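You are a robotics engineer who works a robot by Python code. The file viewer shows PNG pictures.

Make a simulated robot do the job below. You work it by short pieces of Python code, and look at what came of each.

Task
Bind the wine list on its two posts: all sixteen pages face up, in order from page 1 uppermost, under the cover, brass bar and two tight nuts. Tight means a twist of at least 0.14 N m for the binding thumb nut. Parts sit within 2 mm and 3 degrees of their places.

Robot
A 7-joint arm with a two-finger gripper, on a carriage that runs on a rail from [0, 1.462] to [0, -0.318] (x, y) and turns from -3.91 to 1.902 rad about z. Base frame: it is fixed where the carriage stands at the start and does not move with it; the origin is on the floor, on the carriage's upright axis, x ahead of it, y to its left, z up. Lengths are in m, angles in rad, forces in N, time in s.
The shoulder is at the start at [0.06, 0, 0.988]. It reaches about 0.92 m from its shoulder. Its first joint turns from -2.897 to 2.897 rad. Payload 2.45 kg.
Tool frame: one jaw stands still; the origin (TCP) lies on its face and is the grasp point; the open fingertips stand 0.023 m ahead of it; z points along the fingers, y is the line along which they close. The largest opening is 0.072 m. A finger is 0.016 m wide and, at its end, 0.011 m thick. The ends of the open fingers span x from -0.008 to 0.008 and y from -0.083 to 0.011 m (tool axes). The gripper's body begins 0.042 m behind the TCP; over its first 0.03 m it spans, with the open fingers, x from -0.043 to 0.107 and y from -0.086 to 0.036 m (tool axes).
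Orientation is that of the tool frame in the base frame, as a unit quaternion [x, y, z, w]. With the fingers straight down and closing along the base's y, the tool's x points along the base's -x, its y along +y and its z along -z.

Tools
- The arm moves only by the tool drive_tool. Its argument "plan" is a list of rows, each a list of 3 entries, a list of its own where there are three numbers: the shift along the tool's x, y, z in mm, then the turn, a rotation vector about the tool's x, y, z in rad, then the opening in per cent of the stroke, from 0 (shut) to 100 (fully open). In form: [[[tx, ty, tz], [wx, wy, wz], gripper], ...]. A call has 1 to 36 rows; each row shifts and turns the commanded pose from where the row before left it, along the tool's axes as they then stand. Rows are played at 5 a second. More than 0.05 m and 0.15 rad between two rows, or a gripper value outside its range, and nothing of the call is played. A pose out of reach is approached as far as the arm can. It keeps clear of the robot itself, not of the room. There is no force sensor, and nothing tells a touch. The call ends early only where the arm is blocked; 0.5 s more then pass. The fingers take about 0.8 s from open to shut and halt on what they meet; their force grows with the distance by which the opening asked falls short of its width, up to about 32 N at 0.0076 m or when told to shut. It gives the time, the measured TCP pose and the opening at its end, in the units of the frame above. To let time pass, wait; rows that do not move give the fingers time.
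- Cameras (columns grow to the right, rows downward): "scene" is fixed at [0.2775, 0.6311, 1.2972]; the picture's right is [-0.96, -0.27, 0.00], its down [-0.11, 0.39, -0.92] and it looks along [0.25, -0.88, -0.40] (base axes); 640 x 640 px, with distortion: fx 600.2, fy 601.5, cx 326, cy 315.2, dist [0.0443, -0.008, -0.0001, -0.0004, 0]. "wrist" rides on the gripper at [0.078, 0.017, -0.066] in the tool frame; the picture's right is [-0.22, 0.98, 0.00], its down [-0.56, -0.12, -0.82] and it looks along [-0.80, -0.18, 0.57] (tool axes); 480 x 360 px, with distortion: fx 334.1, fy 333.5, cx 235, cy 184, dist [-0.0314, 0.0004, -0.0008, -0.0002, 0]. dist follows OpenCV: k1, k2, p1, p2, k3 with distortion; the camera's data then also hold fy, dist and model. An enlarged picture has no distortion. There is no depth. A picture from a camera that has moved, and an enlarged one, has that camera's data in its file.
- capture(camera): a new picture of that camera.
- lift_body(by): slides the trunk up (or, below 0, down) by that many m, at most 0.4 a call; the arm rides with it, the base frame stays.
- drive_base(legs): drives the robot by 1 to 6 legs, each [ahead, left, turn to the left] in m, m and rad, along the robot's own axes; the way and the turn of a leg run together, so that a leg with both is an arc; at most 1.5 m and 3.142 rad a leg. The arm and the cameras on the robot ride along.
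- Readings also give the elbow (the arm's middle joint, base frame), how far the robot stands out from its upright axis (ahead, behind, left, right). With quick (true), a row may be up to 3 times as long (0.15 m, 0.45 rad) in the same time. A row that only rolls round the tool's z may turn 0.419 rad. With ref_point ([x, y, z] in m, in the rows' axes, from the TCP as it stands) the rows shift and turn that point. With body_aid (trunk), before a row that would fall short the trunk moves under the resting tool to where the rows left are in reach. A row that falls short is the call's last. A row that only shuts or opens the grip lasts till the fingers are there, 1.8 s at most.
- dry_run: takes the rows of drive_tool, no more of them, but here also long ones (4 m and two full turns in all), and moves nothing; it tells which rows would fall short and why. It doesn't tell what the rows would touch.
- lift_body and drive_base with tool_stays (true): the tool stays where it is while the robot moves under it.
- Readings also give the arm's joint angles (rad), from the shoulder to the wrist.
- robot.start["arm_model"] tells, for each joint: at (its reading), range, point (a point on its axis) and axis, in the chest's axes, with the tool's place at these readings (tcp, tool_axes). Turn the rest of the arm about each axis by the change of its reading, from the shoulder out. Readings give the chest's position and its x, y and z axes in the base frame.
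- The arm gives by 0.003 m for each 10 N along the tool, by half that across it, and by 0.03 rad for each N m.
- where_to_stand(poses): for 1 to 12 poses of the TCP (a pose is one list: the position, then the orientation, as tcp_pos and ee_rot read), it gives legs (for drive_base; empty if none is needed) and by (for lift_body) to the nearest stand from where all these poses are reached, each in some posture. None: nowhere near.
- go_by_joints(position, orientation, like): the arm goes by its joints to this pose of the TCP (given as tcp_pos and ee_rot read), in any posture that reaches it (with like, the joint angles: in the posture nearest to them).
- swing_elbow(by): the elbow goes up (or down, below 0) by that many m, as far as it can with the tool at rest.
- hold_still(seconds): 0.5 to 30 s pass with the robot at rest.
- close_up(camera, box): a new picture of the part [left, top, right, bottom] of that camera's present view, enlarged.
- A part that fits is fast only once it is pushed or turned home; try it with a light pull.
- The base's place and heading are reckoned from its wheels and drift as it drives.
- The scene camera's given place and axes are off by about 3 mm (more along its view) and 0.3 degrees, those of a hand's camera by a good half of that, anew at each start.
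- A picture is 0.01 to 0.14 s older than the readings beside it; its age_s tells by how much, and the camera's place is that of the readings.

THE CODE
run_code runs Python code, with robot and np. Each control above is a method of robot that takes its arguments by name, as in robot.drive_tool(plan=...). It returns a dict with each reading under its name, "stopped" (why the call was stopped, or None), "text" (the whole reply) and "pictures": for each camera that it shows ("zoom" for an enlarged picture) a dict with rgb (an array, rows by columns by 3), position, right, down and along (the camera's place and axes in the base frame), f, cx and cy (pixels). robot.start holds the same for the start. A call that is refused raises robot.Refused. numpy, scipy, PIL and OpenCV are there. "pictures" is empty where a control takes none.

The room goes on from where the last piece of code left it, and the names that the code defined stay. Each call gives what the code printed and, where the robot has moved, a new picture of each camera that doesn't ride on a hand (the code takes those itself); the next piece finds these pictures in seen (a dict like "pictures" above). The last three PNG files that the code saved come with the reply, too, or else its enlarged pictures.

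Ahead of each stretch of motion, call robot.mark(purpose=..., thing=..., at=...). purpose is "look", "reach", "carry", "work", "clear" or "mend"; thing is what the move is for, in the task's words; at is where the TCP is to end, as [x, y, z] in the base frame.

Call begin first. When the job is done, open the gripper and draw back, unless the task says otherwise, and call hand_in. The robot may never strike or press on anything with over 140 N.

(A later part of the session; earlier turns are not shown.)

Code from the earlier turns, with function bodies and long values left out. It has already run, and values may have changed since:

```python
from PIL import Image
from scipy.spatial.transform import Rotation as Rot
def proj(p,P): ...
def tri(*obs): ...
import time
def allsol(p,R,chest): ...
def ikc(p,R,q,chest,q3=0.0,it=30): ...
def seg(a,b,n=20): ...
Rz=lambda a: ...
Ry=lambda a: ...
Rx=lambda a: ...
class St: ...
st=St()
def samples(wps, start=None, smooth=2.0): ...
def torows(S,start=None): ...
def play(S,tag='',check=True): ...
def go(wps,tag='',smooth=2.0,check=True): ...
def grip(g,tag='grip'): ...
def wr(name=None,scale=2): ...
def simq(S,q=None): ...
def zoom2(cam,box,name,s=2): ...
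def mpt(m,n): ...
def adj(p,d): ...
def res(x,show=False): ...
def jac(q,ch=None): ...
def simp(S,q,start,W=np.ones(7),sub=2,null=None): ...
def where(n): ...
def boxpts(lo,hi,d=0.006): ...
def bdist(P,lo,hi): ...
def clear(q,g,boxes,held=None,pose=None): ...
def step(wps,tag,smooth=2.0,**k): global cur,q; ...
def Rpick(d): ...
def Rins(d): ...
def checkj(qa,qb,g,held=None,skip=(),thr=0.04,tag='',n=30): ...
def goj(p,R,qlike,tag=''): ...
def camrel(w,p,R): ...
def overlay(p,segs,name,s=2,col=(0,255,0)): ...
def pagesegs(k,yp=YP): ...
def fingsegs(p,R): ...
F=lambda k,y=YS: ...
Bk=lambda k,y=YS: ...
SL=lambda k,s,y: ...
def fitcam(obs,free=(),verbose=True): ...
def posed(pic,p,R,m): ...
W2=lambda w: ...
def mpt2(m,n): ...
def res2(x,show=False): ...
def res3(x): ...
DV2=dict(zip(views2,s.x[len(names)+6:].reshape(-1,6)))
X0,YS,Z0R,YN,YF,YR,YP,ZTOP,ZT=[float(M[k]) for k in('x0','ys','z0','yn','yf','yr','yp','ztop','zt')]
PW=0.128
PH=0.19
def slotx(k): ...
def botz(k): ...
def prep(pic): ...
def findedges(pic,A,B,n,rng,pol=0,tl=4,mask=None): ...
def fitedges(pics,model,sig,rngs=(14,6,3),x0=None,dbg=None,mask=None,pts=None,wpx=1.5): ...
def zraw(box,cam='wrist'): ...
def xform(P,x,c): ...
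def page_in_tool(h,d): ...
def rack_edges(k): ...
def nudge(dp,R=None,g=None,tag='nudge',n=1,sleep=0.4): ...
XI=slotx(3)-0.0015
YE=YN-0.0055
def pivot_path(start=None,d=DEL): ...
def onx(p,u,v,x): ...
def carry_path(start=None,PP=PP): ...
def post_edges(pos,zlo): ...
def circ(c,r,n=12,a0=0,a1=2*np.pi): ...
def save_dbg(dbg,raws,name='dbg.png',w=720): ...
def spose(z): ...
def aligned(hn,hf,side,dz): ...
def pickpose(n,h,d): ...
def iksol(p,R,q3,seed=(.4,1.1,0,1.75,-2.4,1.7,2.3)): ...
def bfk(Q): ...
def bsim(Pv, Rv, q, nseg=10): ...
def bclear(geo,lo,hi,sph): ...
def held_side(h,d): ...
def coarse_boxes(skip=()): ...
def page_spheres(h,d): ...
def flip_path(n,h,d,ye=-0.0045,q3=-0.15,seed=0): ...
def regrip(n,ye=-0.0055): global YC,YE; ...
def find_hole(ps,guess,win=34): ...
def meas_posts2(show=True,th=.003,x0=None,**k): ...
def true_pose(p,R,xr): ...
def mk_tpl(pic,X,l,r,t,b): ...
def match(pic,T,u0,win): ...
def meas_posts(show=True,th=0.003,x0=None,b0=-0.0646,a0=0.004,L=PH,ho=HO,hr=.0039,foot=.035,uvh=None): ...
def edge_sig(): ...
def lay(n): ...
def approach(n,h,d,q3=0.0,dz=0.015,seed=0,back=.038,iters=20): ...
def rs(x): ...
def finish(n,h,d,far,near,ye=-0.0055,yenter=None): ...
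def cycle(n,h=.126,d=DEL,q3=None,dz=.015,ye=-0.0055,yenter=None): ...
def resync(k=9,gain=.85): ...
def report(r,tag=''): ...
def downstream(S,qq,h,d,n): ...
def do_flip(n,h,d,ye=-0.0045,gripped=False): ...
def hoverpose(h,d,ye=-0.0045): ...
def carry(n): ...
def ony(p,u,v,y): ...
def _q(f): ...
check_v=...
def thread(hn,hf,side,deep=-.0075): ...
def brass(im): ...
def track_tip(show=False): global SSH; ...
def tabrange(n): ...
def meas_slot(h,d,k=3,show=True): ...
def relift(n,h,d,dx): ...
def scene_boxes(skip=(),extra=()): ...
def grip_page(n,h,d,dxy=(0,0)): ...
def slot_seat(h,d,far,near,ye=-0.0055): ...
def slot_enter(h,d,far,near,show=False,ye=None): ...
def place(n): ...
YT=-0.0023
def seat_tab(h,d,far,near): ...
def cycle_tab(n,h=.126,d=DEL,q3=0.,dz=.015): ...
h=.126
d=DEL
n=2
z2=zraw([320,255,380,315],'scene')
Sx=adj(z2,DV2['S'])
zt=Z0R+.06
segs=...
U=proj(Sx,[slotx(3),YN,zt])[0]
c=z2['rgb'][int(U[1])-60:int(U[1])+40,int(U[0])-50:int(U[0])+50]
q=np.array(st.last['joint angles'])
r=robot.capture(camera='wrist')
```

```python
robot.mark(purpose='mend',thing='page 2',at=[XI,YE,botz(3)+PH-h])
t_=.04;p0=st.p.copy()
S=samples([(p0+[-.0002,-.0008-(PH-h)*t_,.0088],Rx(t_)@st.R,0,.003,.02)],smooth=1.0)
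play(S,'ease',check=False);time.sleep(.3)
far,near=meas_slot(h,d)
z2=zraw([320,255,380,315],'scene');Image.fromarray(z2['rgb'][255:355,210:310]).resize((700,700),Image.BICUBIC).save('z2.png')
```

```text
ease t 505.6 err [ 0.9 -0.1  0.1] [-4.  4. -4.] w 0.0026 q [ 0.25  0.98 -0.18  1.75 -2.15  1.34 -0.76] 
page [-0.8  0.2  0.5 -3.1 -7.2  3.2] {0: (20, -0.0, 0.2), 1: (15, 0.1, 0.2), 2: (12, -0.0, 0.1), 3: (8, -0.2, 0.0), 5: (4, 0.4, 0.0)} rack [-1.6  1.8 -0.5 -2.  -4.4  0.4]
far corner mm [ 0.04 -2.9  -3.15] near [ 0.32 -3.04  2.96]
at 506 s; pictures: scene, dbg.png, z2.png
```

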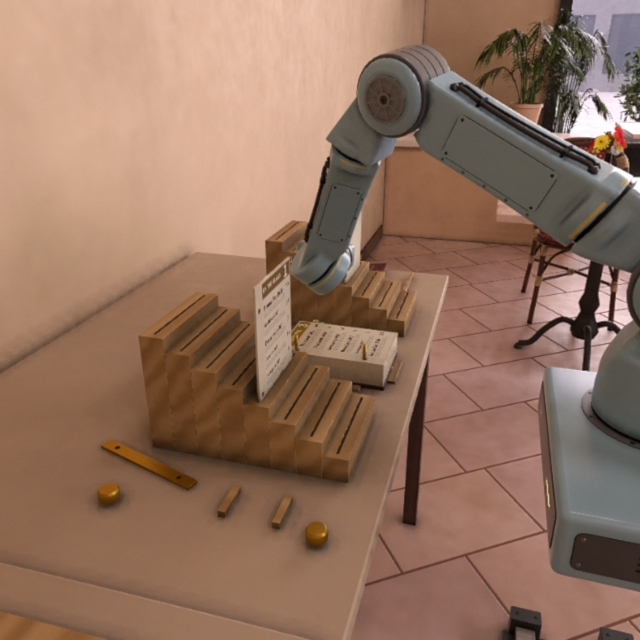

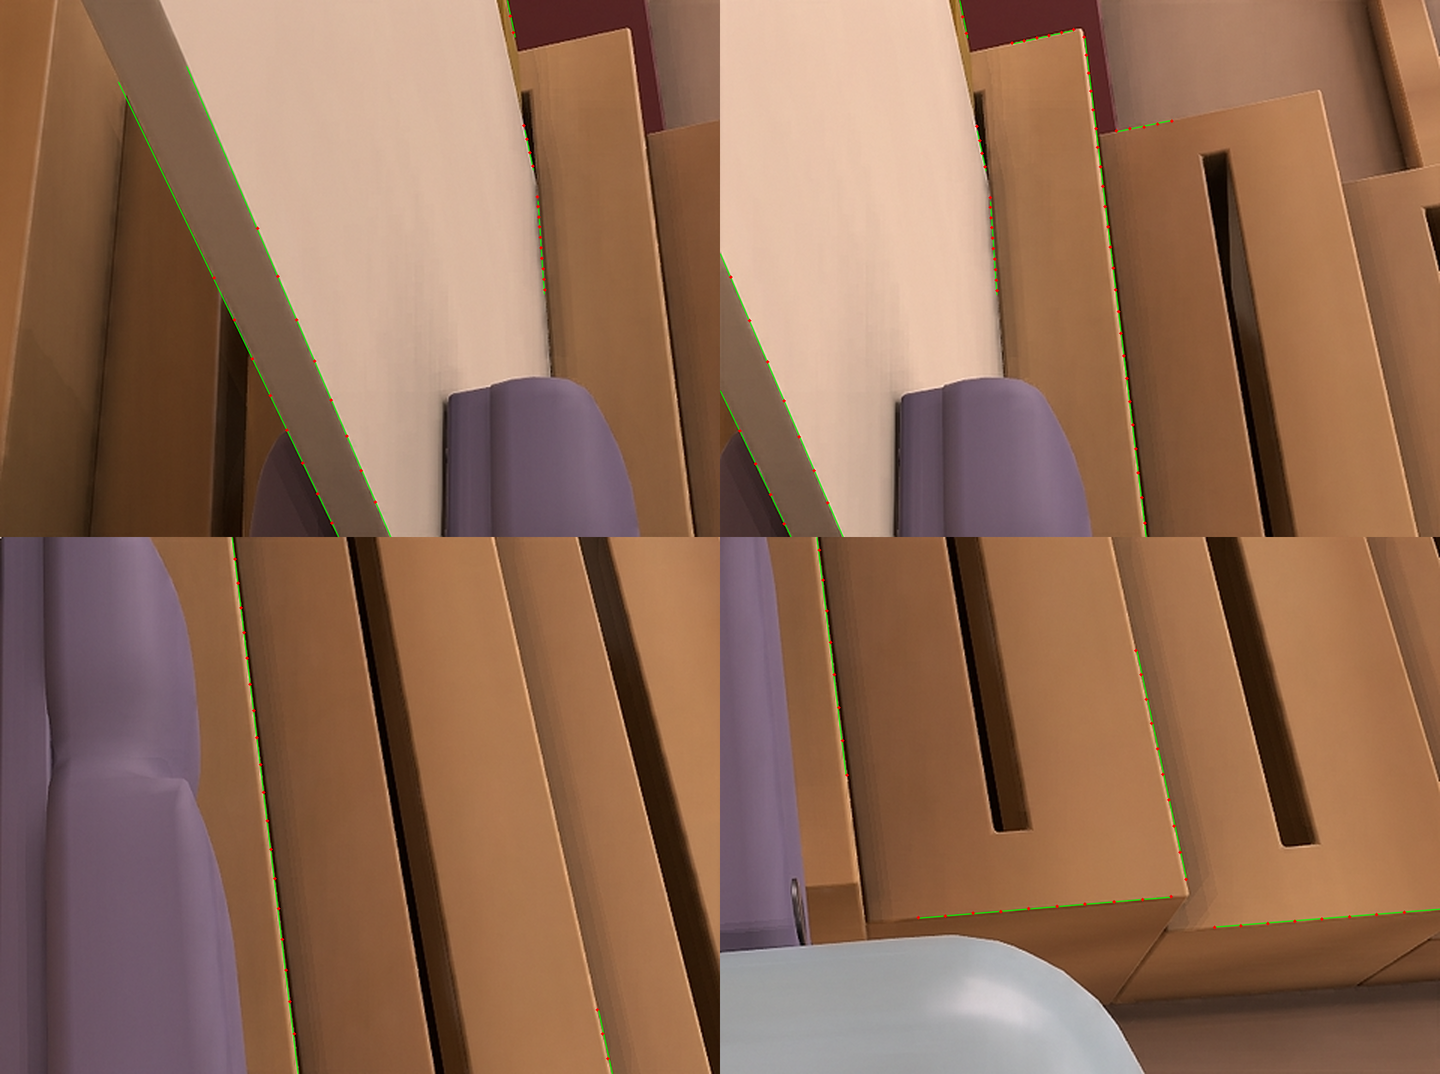

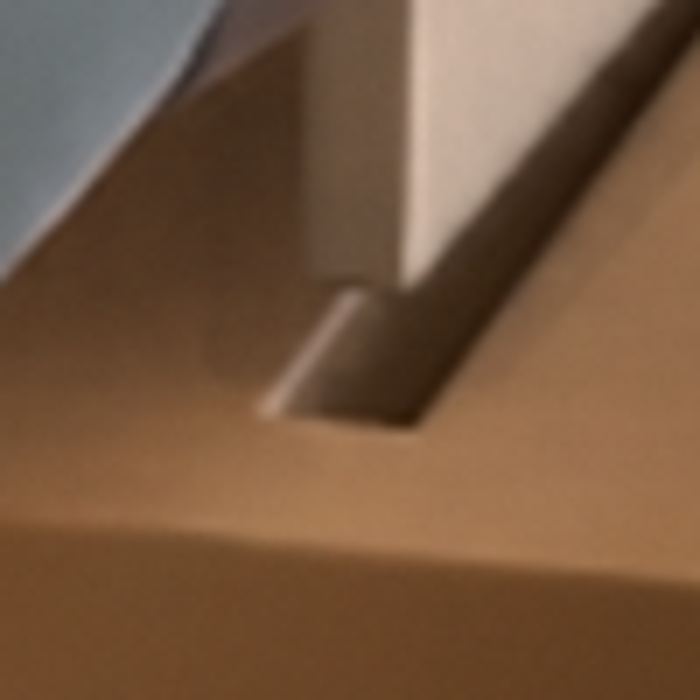

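```python
robot.mark(purpose='carry',thing='page 2',at=[XI,YE,botz(3)+PH-h])
tilt=np.arctan2(near[2]-far[2],PW);p0=st.p.copy()
S=[(p0+[-.0005,0,-.0015],st.R,0),(p0+[-.0005,.0001+(PH-h)*tilt*.4,-.0045],Rx(-tilt*.4)@st.R,0),(p0+[-.0005,.0002+(PH-h)*tilt*.8,-.0065],Rx(-tilt*.8)@st.R,0),(p0+[-.0005,.0003+(PH-h)*tilt,-.0075],Rx(-tilt)@st.R,0)]
play(S,'level',check=False);time.sleep(.3);st.xp=st.xp_last
far,near=meas_slot(h,d)
z2=zraw([320,255,380,315],'scene');Image.fromarray(z2['rgb'][255:355,210:310]).resize((700,700),Image.BICUBIC).save('z2.png')
```

```text
level t 506.8 err [ 0.9 -0.3 -1.1] [-0. -6.  2.] w 0.0026 q [ 0.23  1.02 -0.21  1.75 -2.18  1.38 -0.72] 
page [ 0.6 -0.   0.7 -5.6 -2.   9.7] {0: (20, 0.0, 0.2), 1: (19, 0.1, 0.0), 2: (16, 0.0, 0.0), 3: (8, 0.0, 0.1), 5: (1, -1.1, 0.0)} rack [-2.   1.7 -0.3 -4.1 -4.5 -0.8]
far corner mm [ 0.27 -3.23 -3.03] near [ 0.79 -3.23 -3.42]
at 507 s; pictures: scene, dbg.png, z2.png
```

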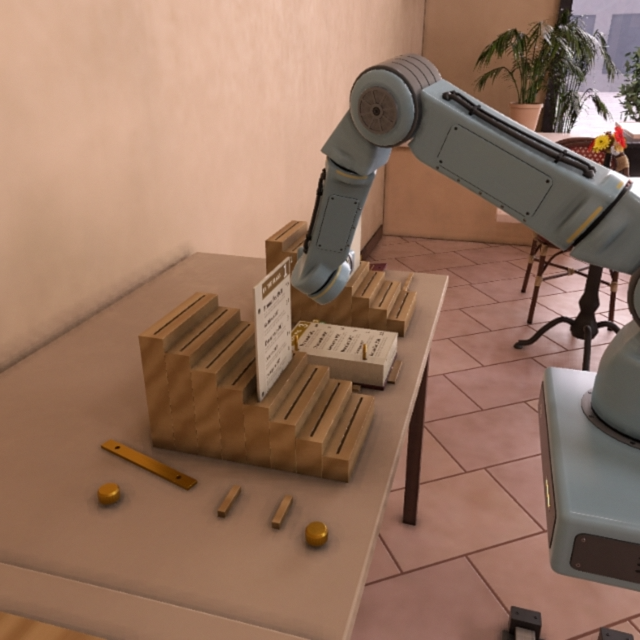

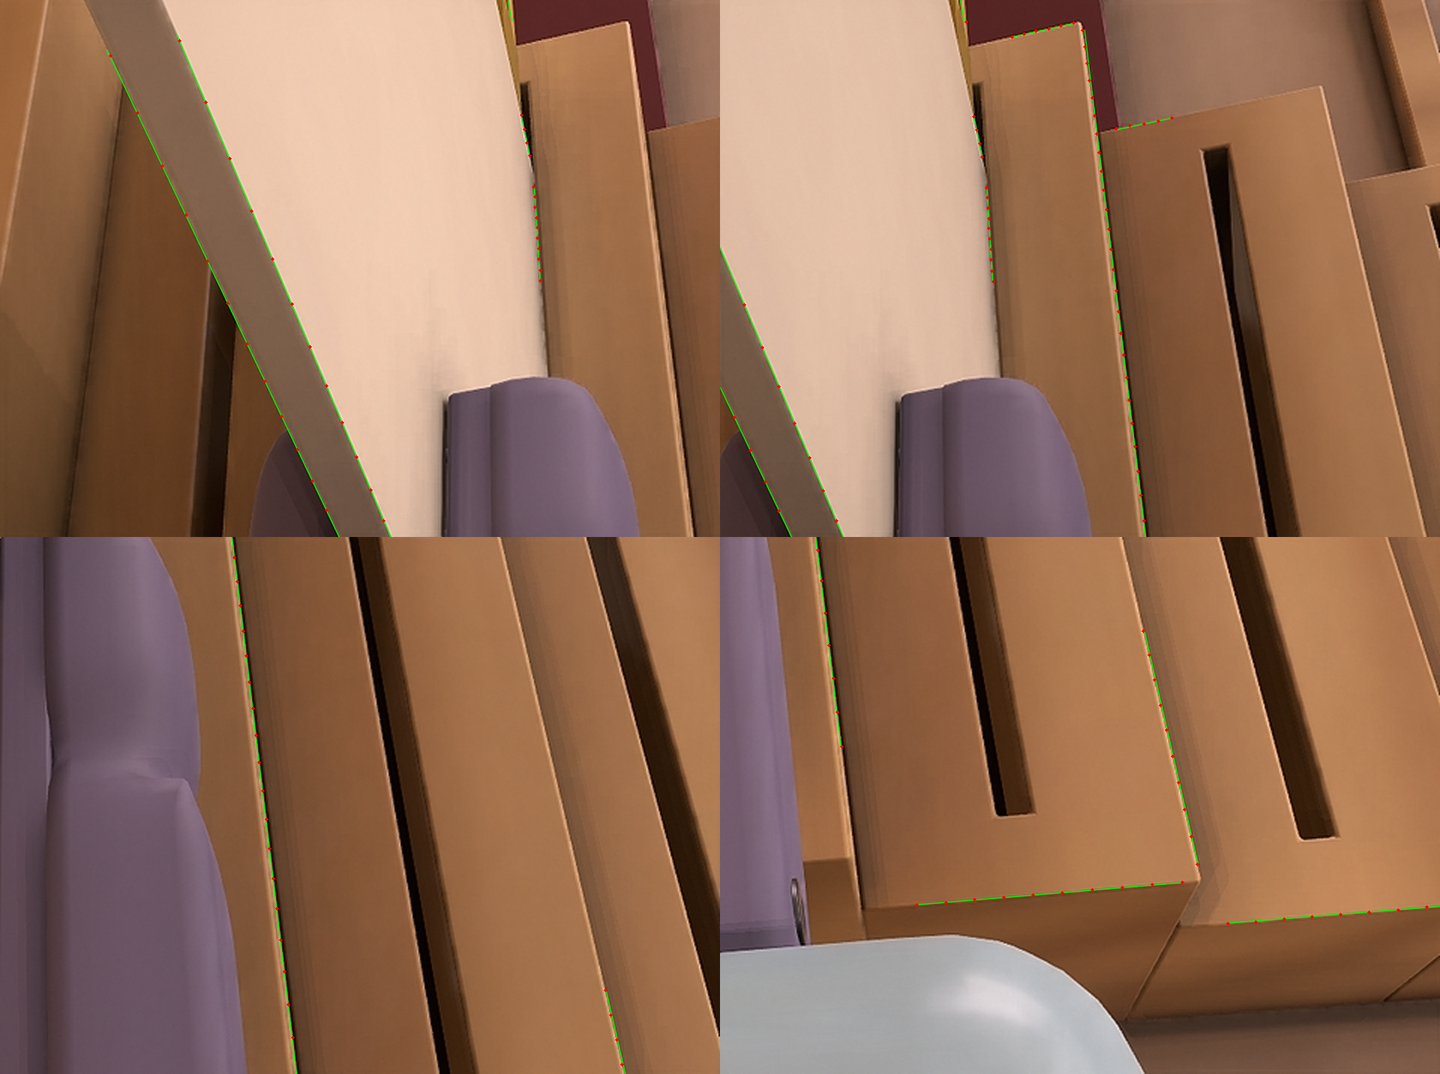

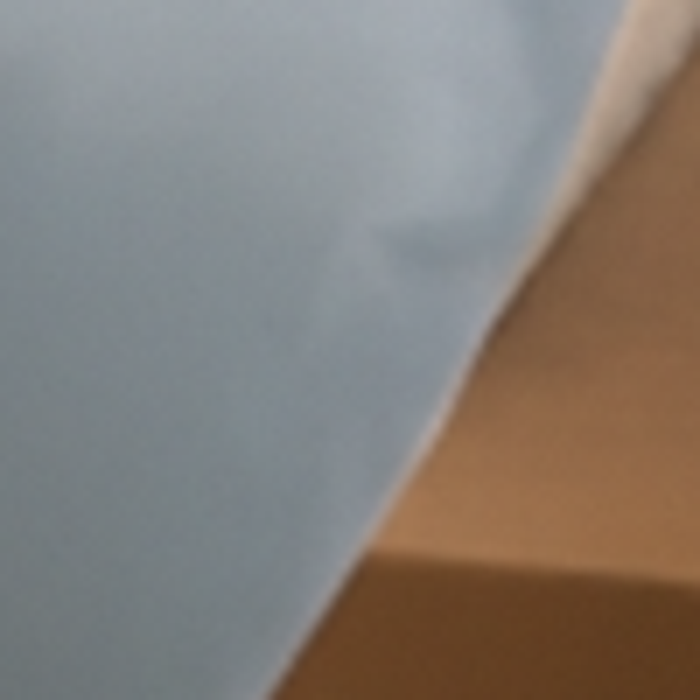

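```python
p0=st.p.copy();dy=YT-near[1]
S=samples([(p0+[-.0006,dy,-.004],None,0,.004),(p0+[-.0006,dy,-.0280-near[2]],None,0,.007)],smooth=1.0)
r=play(S,'seat',check=False);time.sleep(.2)
er=Rot.from_matrix(Rot.from_quat(r['ee_rot']).as_matrix()@st.R.T).as_rotvec()
ok=abs(er[0])<.012 and r['tcp_pos'][2]-st.p[2]<.003;print(ok)
zoom2('wrist',[190,0,350,120],'seat.png')
if ok:
    regrip(n,YT+.001);carry(n);print(place(n))
```

```text
seat t 508.1 err [ 1.3 -2.   0.1] [-4. -6.  2.] w 0.0031 q [ 0.22  1.07 -0.21  1.73 -2.18  1.39 -0.68] 
True
foot2 t 513.1 err [ 0.4 -0.4 -0.9] [3. 0. 3.] w 0.0028 q [ 0.94  0.91  0.48  1.04 -0.83  1.52 -2.53] 
overposts2 t 518.0 err [-0.1  0.1 -2.3] [ 5. -1.  1.] w 0.0028 q [ 1.42  1.35  0.54  2.43 -0.55 -1.59 -1.84] 
tip moved px 8.0 -0.3 res 0.9
cam [-0.5  1.1  2.2  0.3 -1.2 -0.2] [0.98, 0.96] 1.0 page [-0.9  0.6  0.4 -1.5  5.9 -0.8] {(0, 0): (40, 0.0, 0.2), (0, 1): (16, -0.0, 0.1), (0, 2): (12, 0.1, 0.3), (1, 0): (10, 0.5, 0.1), (1, 1): (12, 0.4, 0.4), (1, 2): (16, -0.3, 0.3)}
near hole mm [ 0.67 -0.59 10.08] far hole [ 0.66 -1.76  9.76] side dz 0.1 good True
thread t 519.5 err [ 0.2  1.1 -0.4] [-7.  1. -2.] w 0.0028 q [ 1.4   1.38  0.52  2.4  -0.58 -1.6  -1.84] 
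threaded True tip match 0.86 edge shift 0.0
down t 520.1 err [ 0.4 -0.6 -0.2] [-7.  1. -2.] w 0.0028 q [ 1.4   1.39  0.51  2.39 -0.58 -1.6  -1.84] 
laid2 t 521.3 err [1.5 0.  0.8] [-3. -7. -6.] w 0.0101 q [ 1.46  1.39  0.45  2.44 -0.65 -1.64 -1.84] 
True
at 521 s; pictures: scene, dbg2.png, thr.png, laid.png
```

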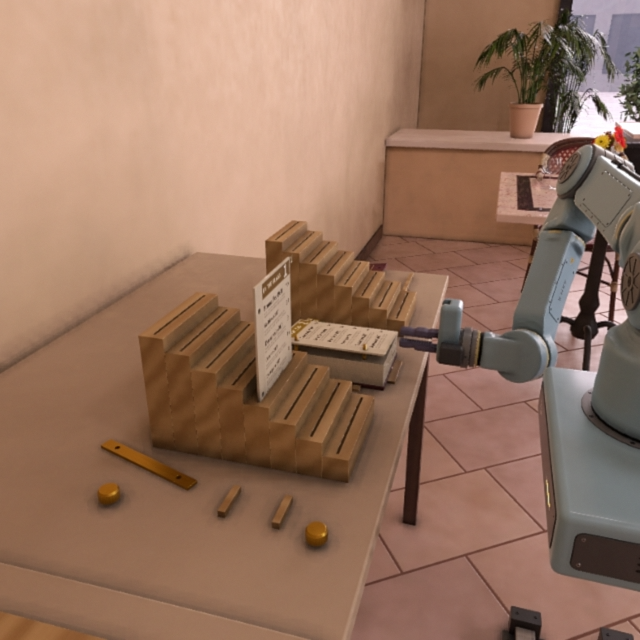

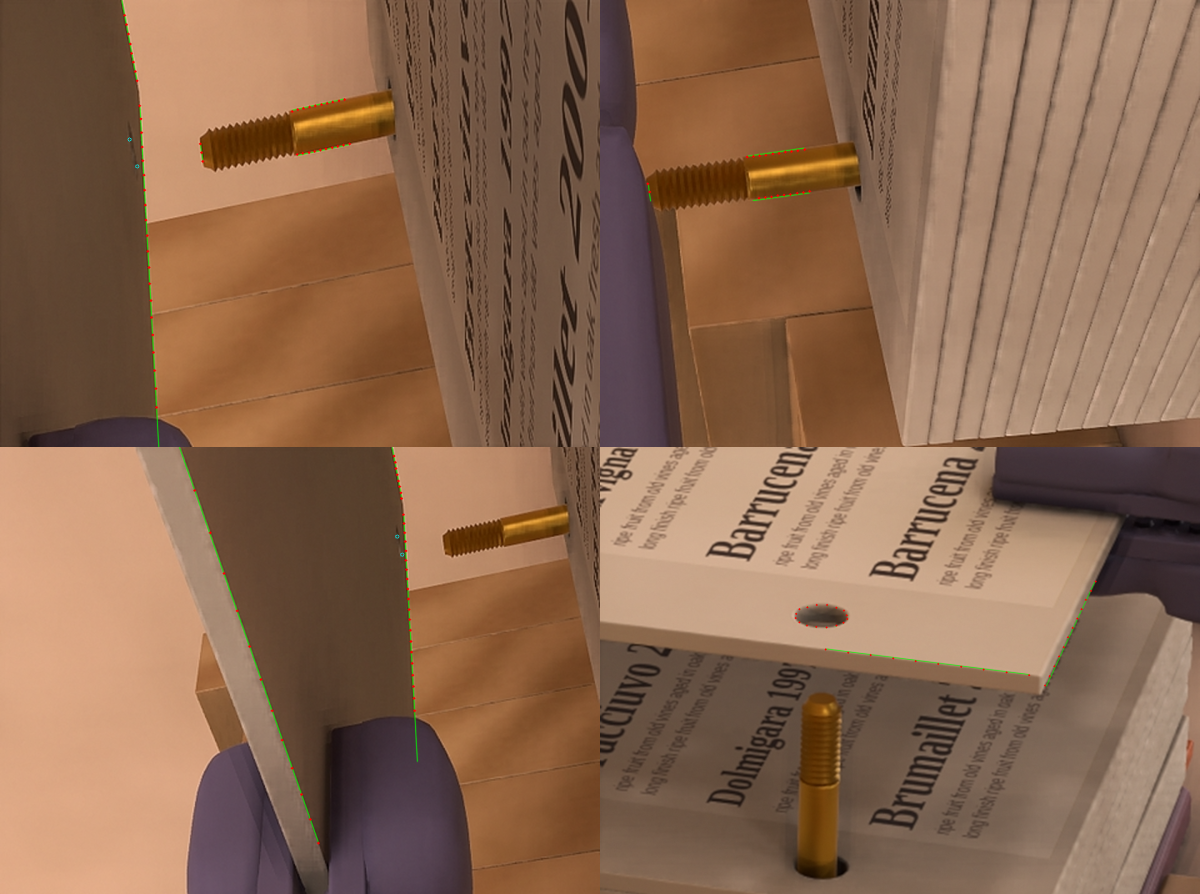

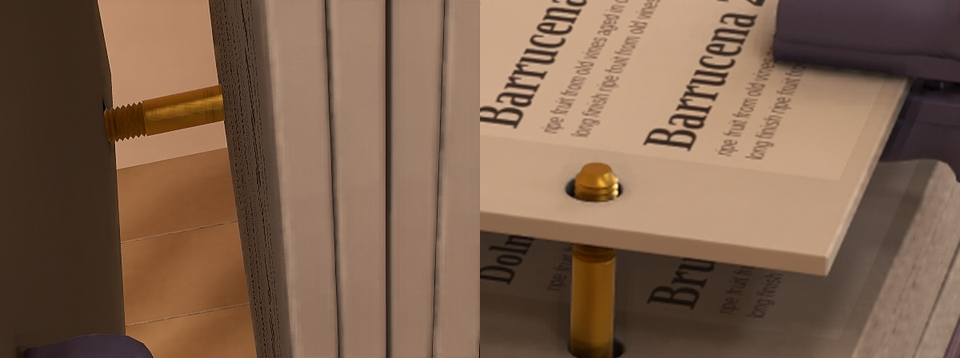

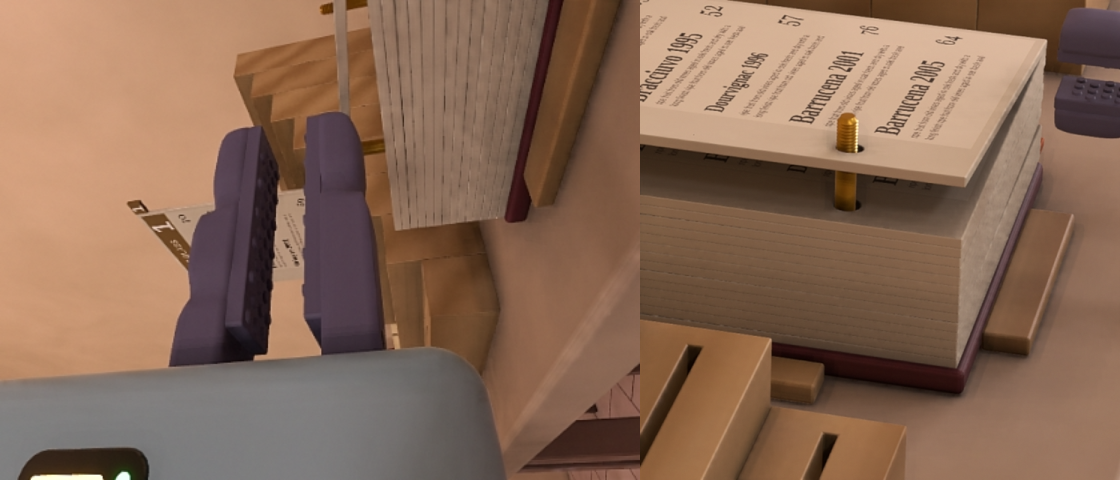

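```python
zoom2('scene',[285,305,405,385],'z1.png',s=2)
zoom2('scene',[345,322,398,375],'z2.png',s=1)
zoom2('wrist',[200,0,380,135],'z3.png')
print(st.p,st.R.round(3),st.dz)
```

```text
[ 0.3847 -0.298   0.8471] [[ 0.006  0.003  1.   ]
 [-1.     0.001  0.006]
 [-0.001 -1.     0.003]] -0.0021922685489373928
at 521 s; pictures: z1.png, z2.png, z3.png
```

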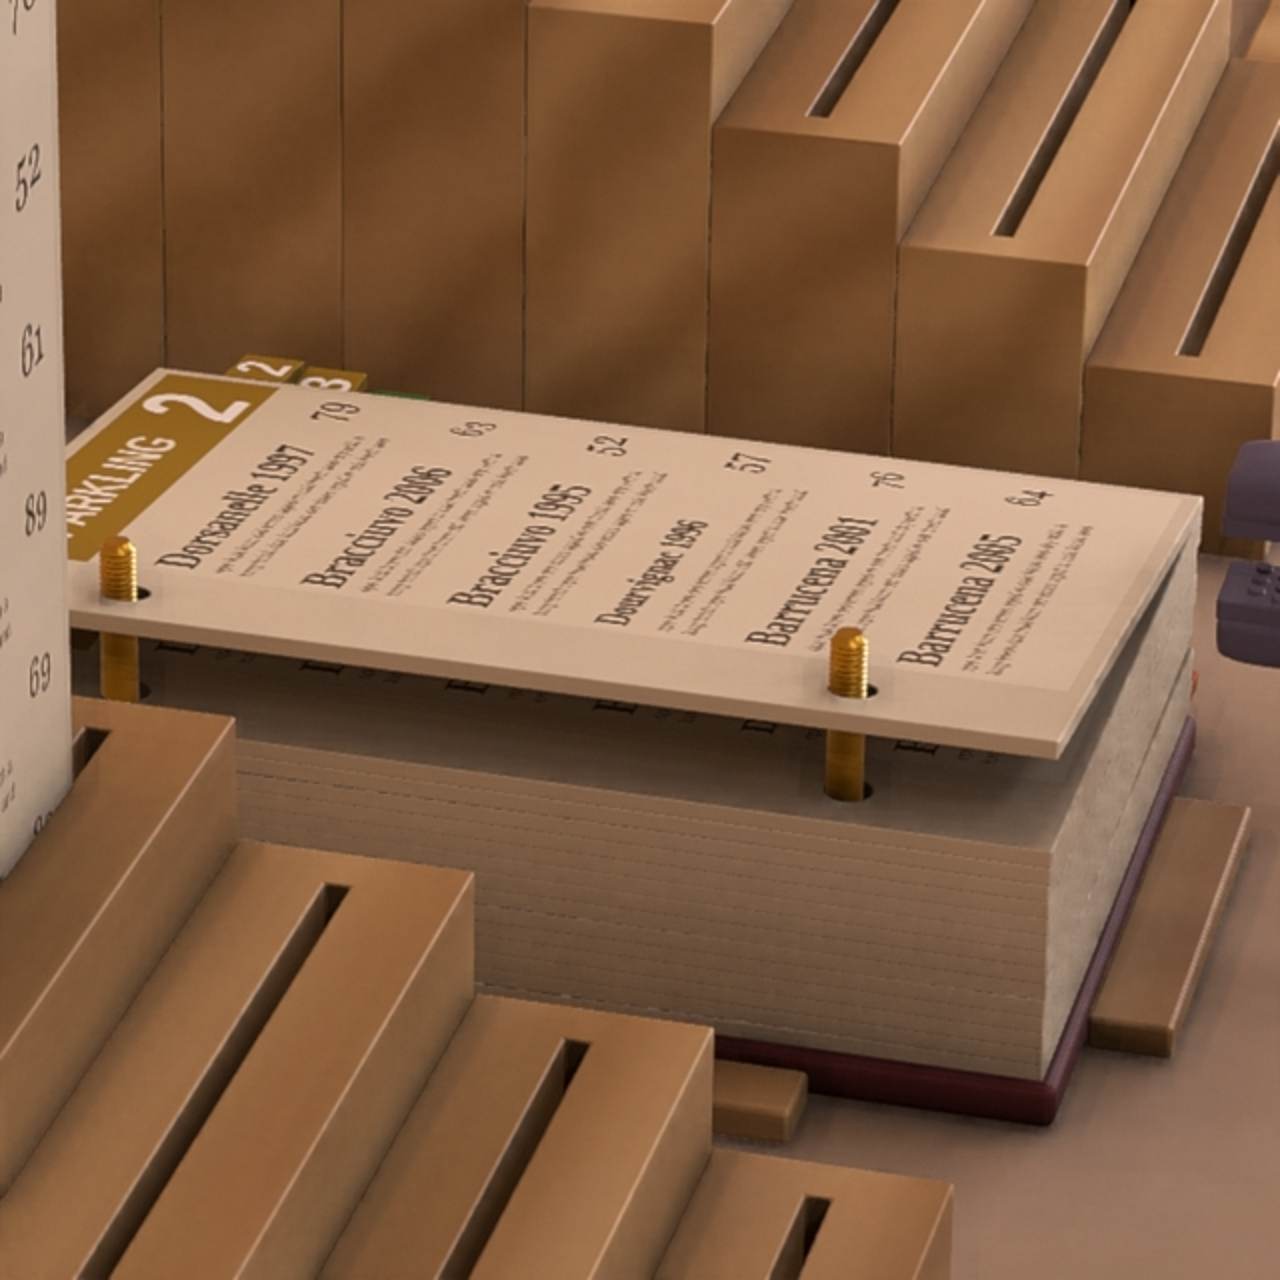

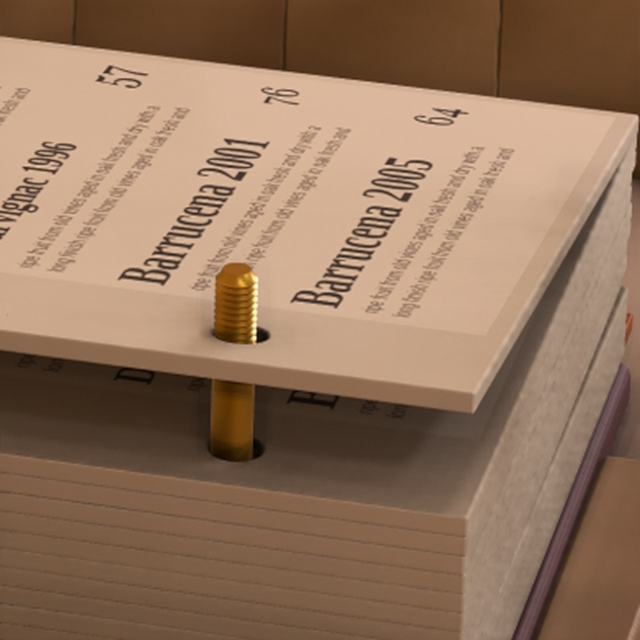

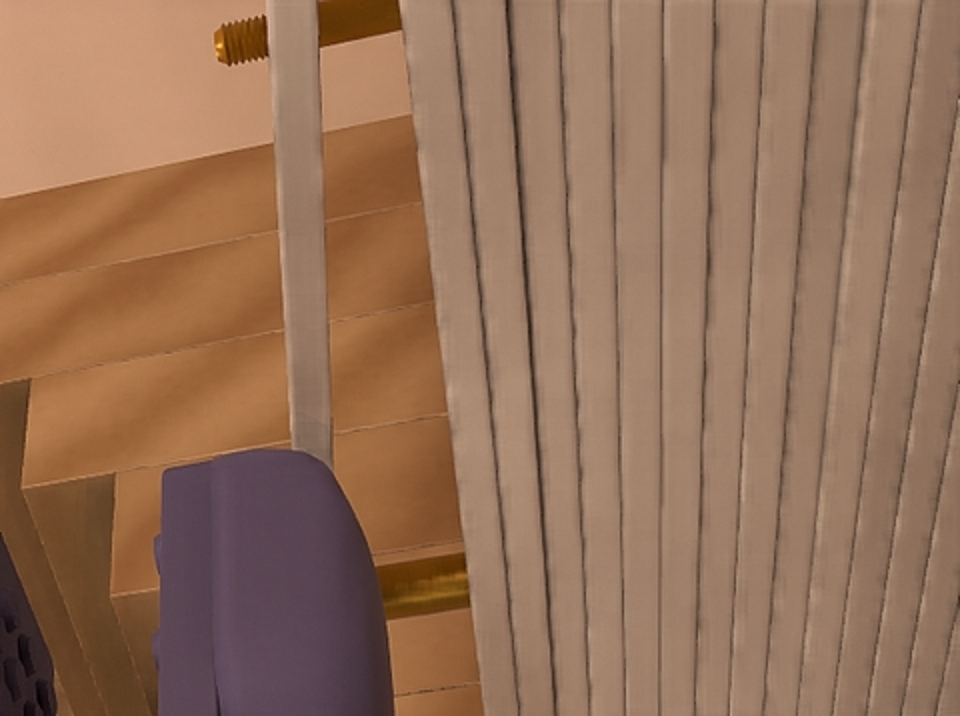

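```python
robot.mark(purpose='mend',thing='page 2',at=[float(st.p[0]+.019),float(st.p[1]),float(st.p[2]-.001)])
p0=st.p.copy()
S=samples([(p0+[.014,0,-.001],None,14,.008),(p0+[.019,0,-.001],None,14,.0013)],smooth=1.0)
play(S,'nudge',check=False);time.sleep(.3)
zoom2('scene',[285,305,405,385],'z1.png',s=1)
zoom2('wrist',[200,0,380,135],'z3.png')
```

```text
nudge t 523.0 err [-0.1 -0.8 -2.2] [-3. -7. -6.] w 0.0101 q [ 1.43  1.4   0.48  2.41 -0.62 -1.62 -1.84]
at 523 s; pictures: scene, z1.png, z3.png
```

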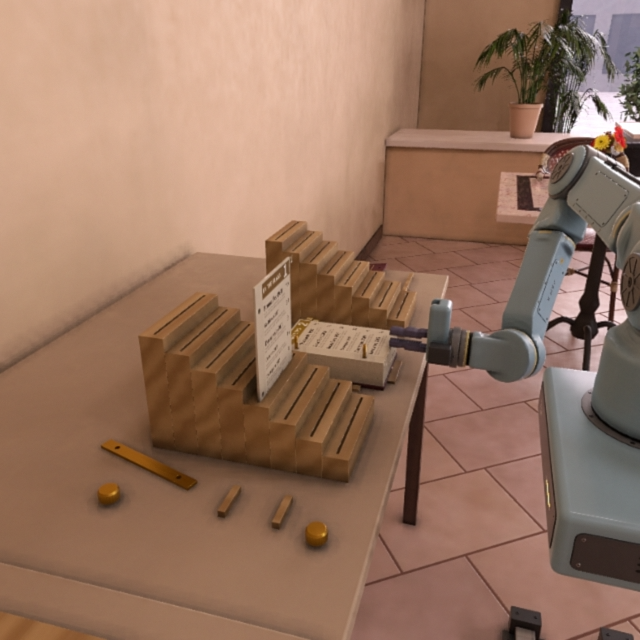

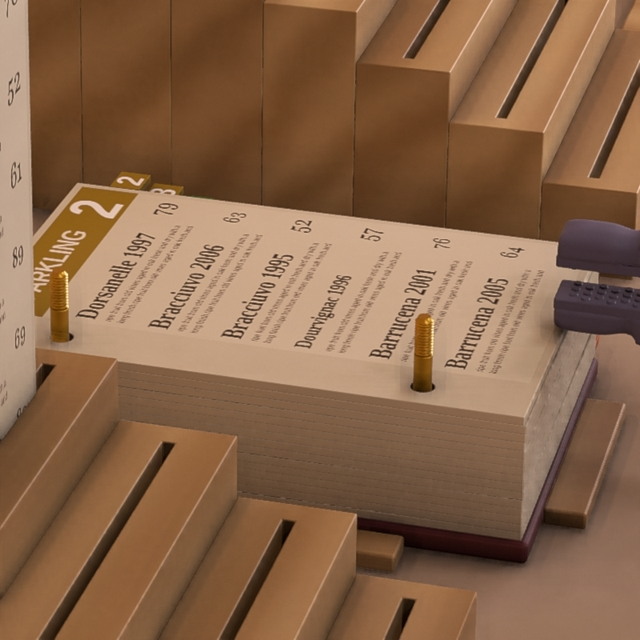

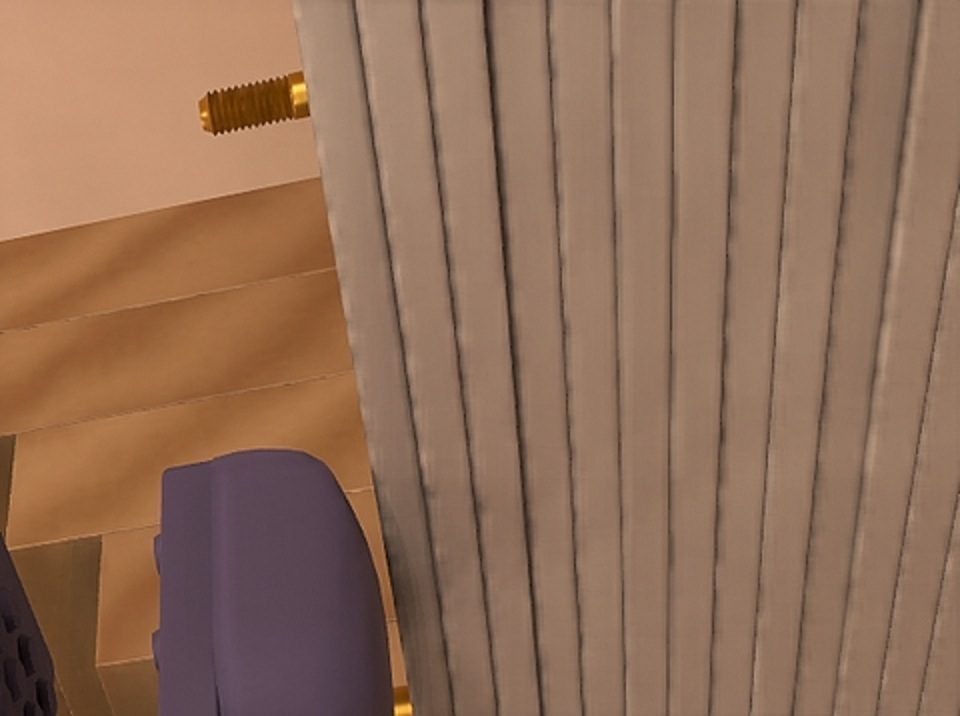

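```python
n=1;st.n=n;st.xp=np.array([0,0,.0005,-.004,-.002,.002]);st.rg=(7,4,3)
S1,pg=approach(n,h,d,q3=-.05,dz=.015,iters=14)
qq=check_v(S1,thr=.02,tag='ret')
print([np.round(s[0],4) for s in S1[:3]])
robot.mark(purpose='reach',thing='page %d'%n,at=[float(a) for a in pg])
play(S1,'prepick1')
wr('w.png')
far,near=do_flip(n,h,d,YT)
```

```text
ret 31 rows q [-0.59  1.09 -0.06  1.49 -2.15  2.54  1.59] lim j4 0.10 |j6|min 0.10 vmax 0.27 {'fix': (11, 'stack', 0), 'mov': (18, 'p1', 30)}
[array([ 0.4066, -0.3028,  0.8539]), array([ 0.4156, -0.3148,  0.8757]), array([ 0.4319, -0.3235,  0.9043])]
prepick1 t 529.6 err [-0.2 -1.1 -1.6] [-3.  1. -1.] w 0.0195 q [-0.6   1.09 -0.08  1.49 -2.12  2.52  1.6 ] 
in 4 rows q [-0.51  1.08 -0.01  1.59 -2.14  2.48  1.73] lim j6 0.35 |j6|min 2.48 vmax 0.06 {}
grip1 t 531.1 err [-0.7  0.3 -0.7] [-3.  1. -1.] w 0.0028 q [-0.52  1.08 -0.02  1.58 -2.13  2.47  1.73] 
hover1 t 538.5 err [-1.   0.3  1.2] [-3. -1.  3.] w 0.0028 q [ 0.26  0.95 -0.18  1.77 -2.15  1.32 -0.76] 
page [-0.1  0.2  0.6 -3.2 -0.8  0.7] {0: (18, 0.1, 0.2), 1: (19, 0.0, 0.0), 2: (16, -0.0, 0.0), 3: (2, -0.6, 0.0), 4: (8, 0.1, 0.1)} rack [-0.2  0.8 -0.8 -2.5 -5.1 -4.3]
far corner mm [-0.58 -2.29  8.17] near [-0.94 -2.48 15.29]
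at 539 s; pictures: scene, w.png, dbg.png
```

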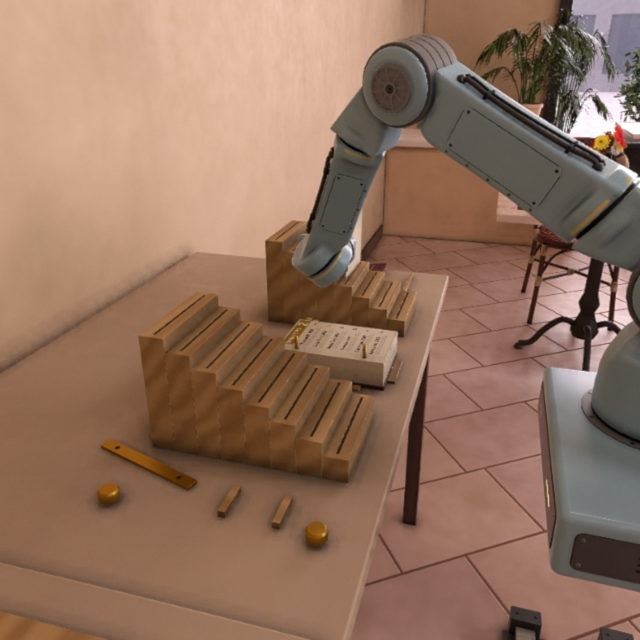

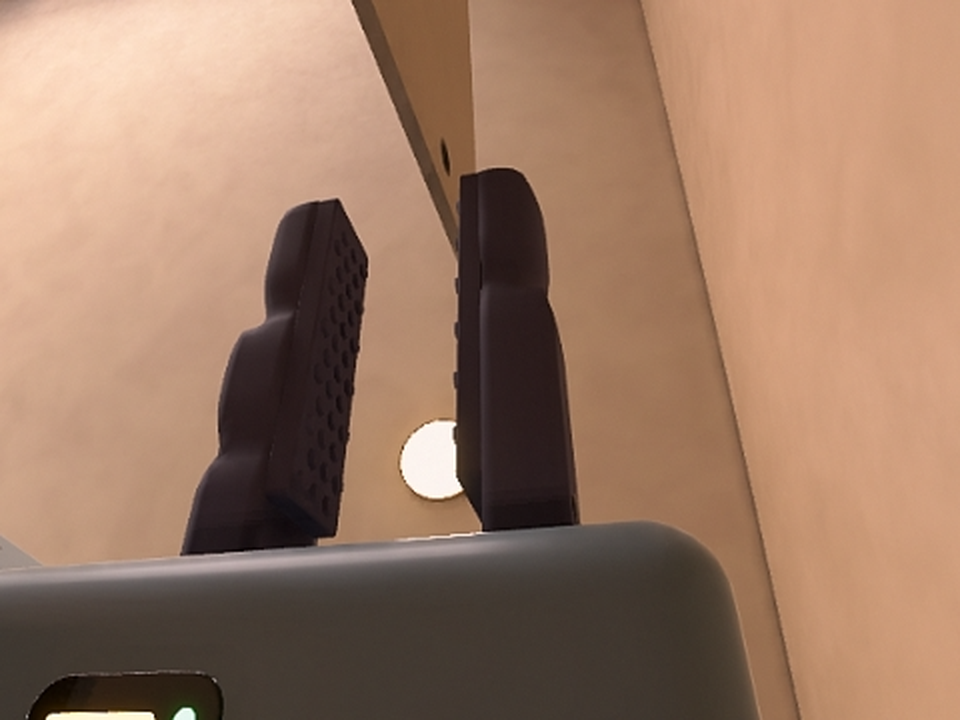

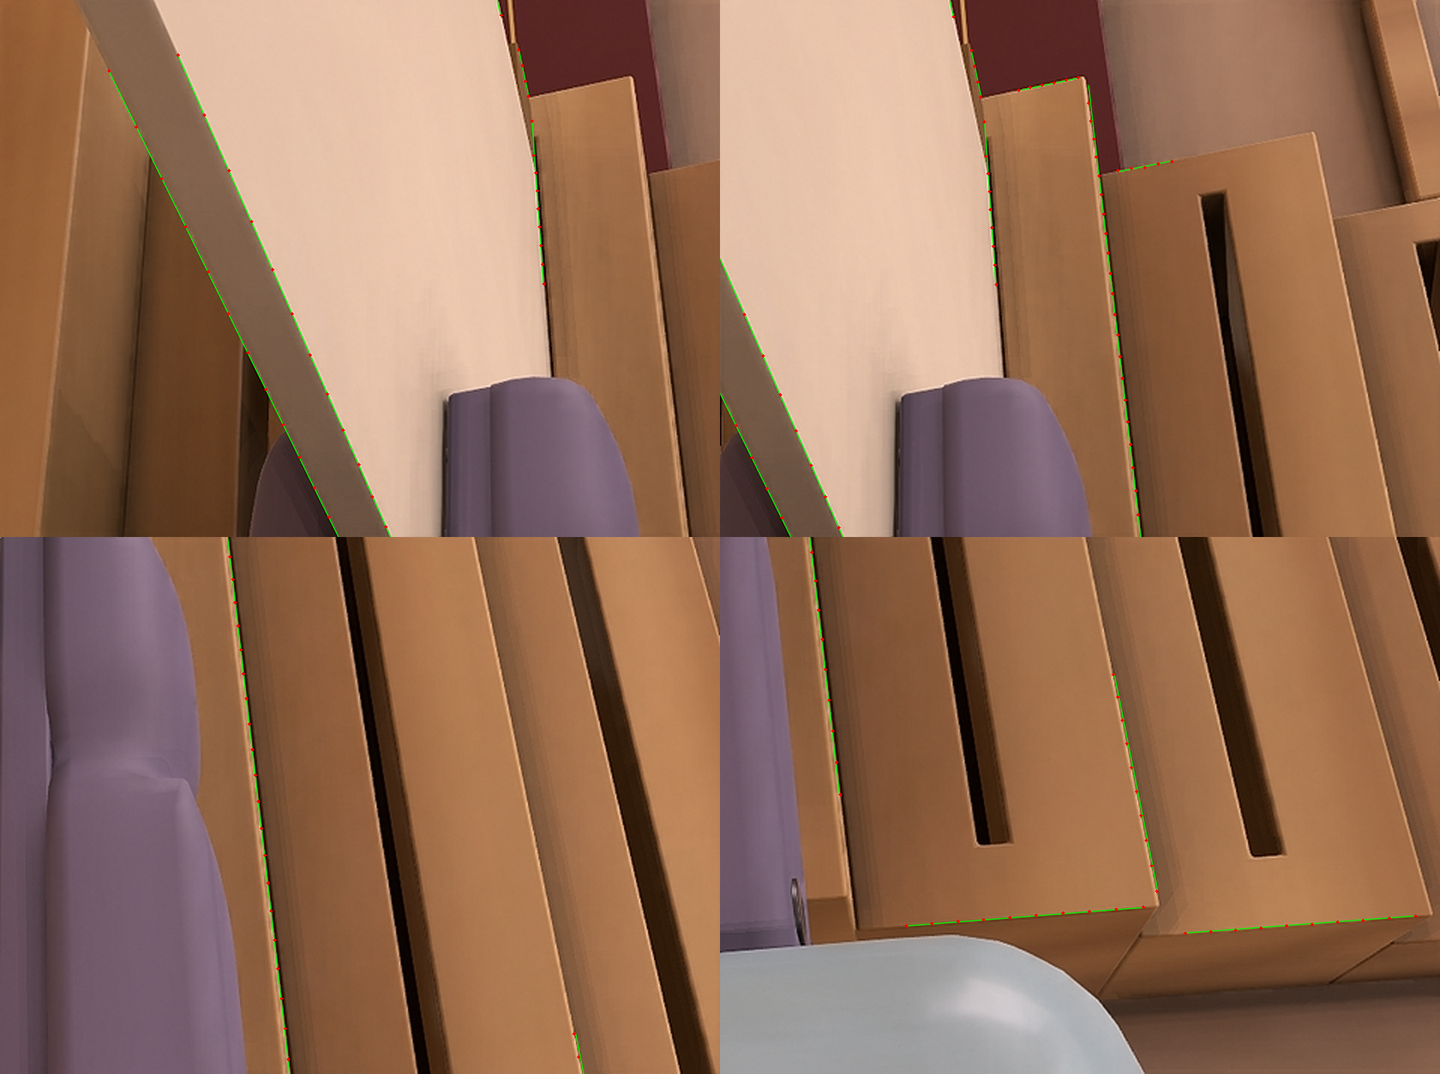

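```python
st.xp=st.xp_last.copy();st.rg=(4,3);XT=.0002
ok,far,near=slot_enter(h,d,far,near,ye=-.0021)
z2=zraw([320,255,380,315],'scene');Image.fromarray(z2['rgb']).save('z2.png')
```

```text
shift t 539.4 err [-0.3  0.2  0.4] [-3. -1.  3.] w 0.0028 q [ 0.26  0.96 -0.18  1.76 -2.15  1.32 -0.76] 
far corner mm [ 0.74 -2.06  3.39] near [ 0.46 -2.24 10.29]
dip t 540.5 err [-0.7  1.1  1.8] [-20.  -3.   4.] w 0.0028 q [ 0.25  0.98 -0.18  1.75 -2.16  1.34 -0.74] 
page [ 0.   0.1  0.6 -3.9  0.6 -0. ] {0: (20, 0.1, 0.2), 1: (19, 0.0, 0.0), 2: (16, -0.0, 0.0), 3: (2, -0.5, 0.0), 4: (8, 0.2, 0.1)} rack [-1.2  1.2 -2.3  3.2 -3.8 -3.6]
far corner mm [ 0.69 -2.58 -1.05] near [ 0.5  -2.73  5.17]
entered False
at 540 s; pictures: scene, dbg.png, z2.png
```

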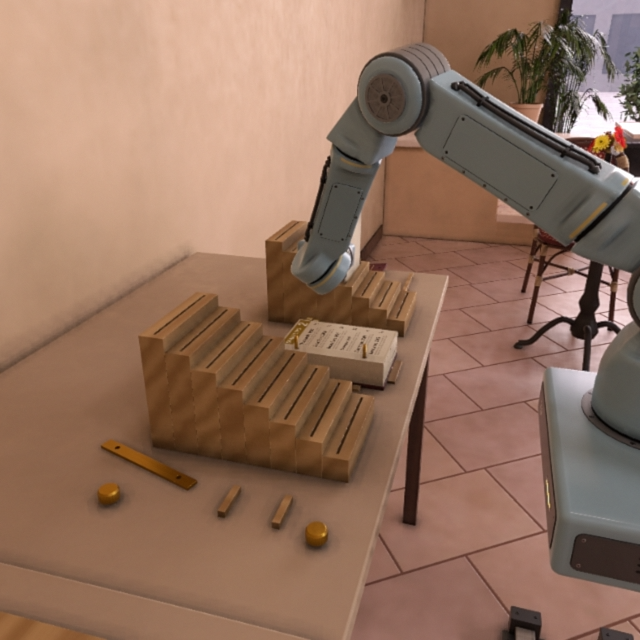

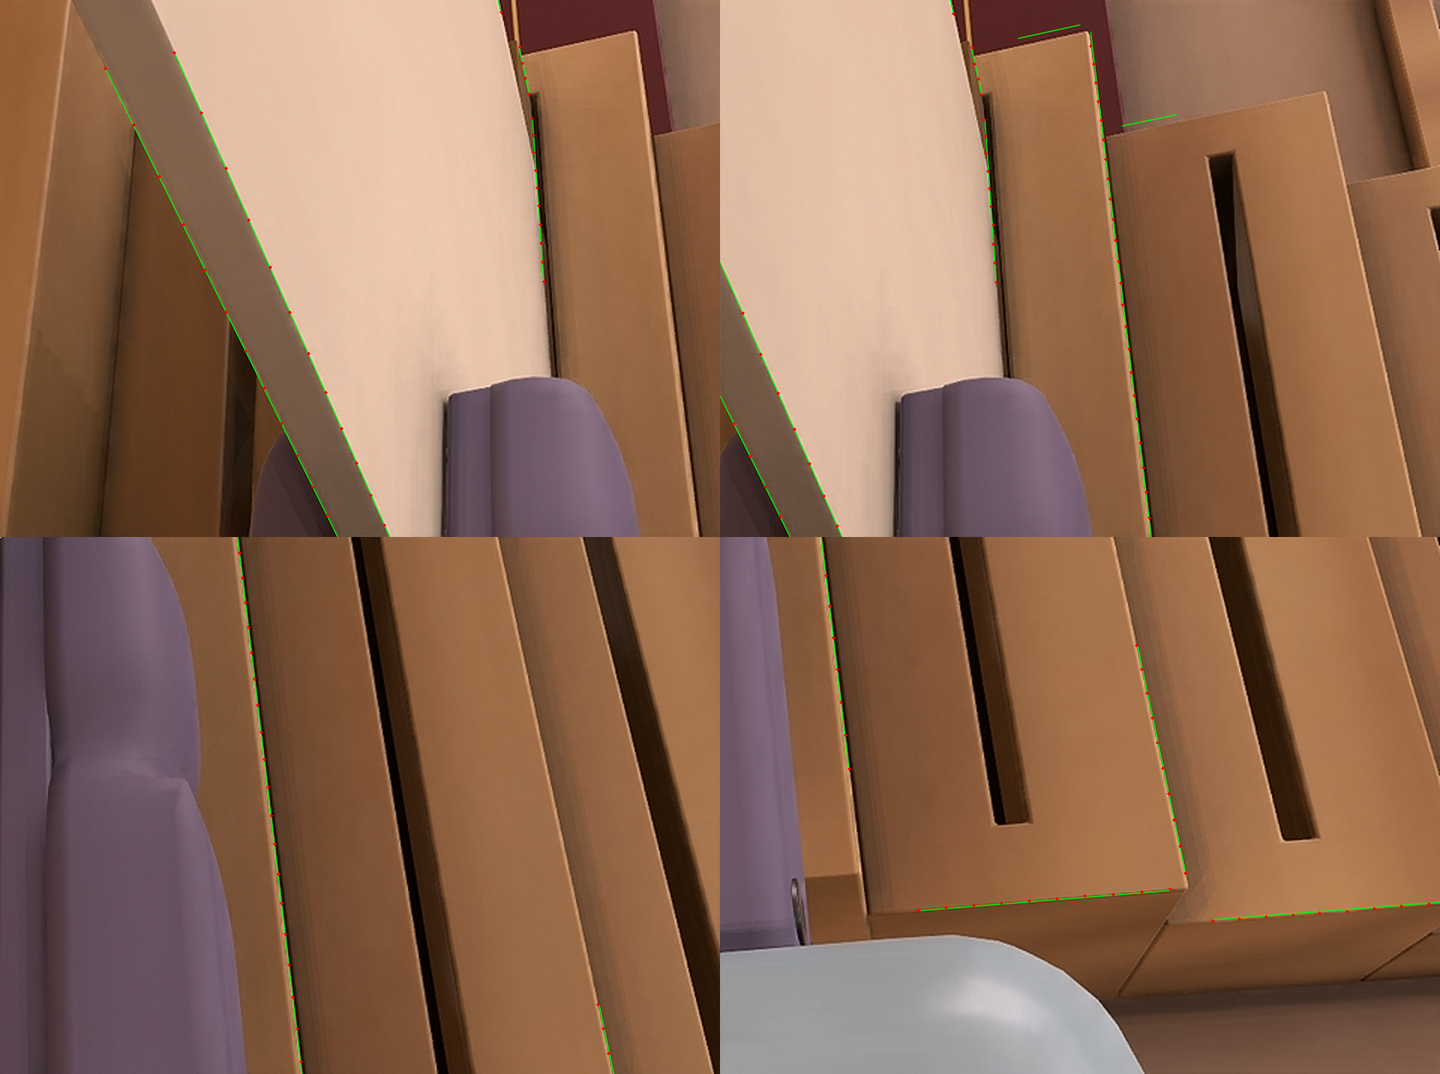

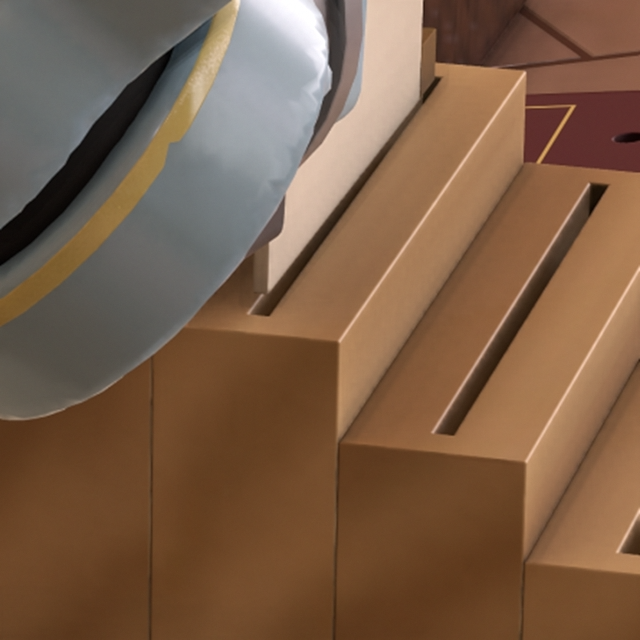

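```python
robot.mark(purpose='mend',thing='page 1',at=[XI,YE,botz(3)+PH-h]);p0=st.p.copy()
play([(p0+[0,0,.005],st.R,0),(p0+[-.0007,0,.0085],st.R,0),(p0+[-.0007,0,.0072],st.R,0),(p0+[-.0007,0,.006],st.R,0)],'lift',check=False);time.sleep(.3)
robot.mark(purpose='carry',thing='page 1',at=[XI,YE,botz(3)+PH-h])
far,near=meas_slot(h,d)
```

```text
lift t 541.5 err [ 0.7 -0.4 -0.5] [-3. -1.  3.] w 0.0028 q [ 0.26  0.96 -0.18  1.76 -2.15  1.32 -0.75] 
page [-0.1  0.2  0.5 -3.  -0.  -0.6] {0: (20, -0.0, 0.4), 1: (18, 0.0, 0.0), 2: (16, -0.0, 0.0), 3: (2, -0.6, 0.0), 4: (6, 0.1, 0.1)} rack [-1.4  0.8  0.1 -2.9 -4.  -3.9]
far corner mm [ 0.27 -1.63  1.54] near [-0.1  -1.82  8.61]
at 542 s; pictures: scene, dbg.png
```

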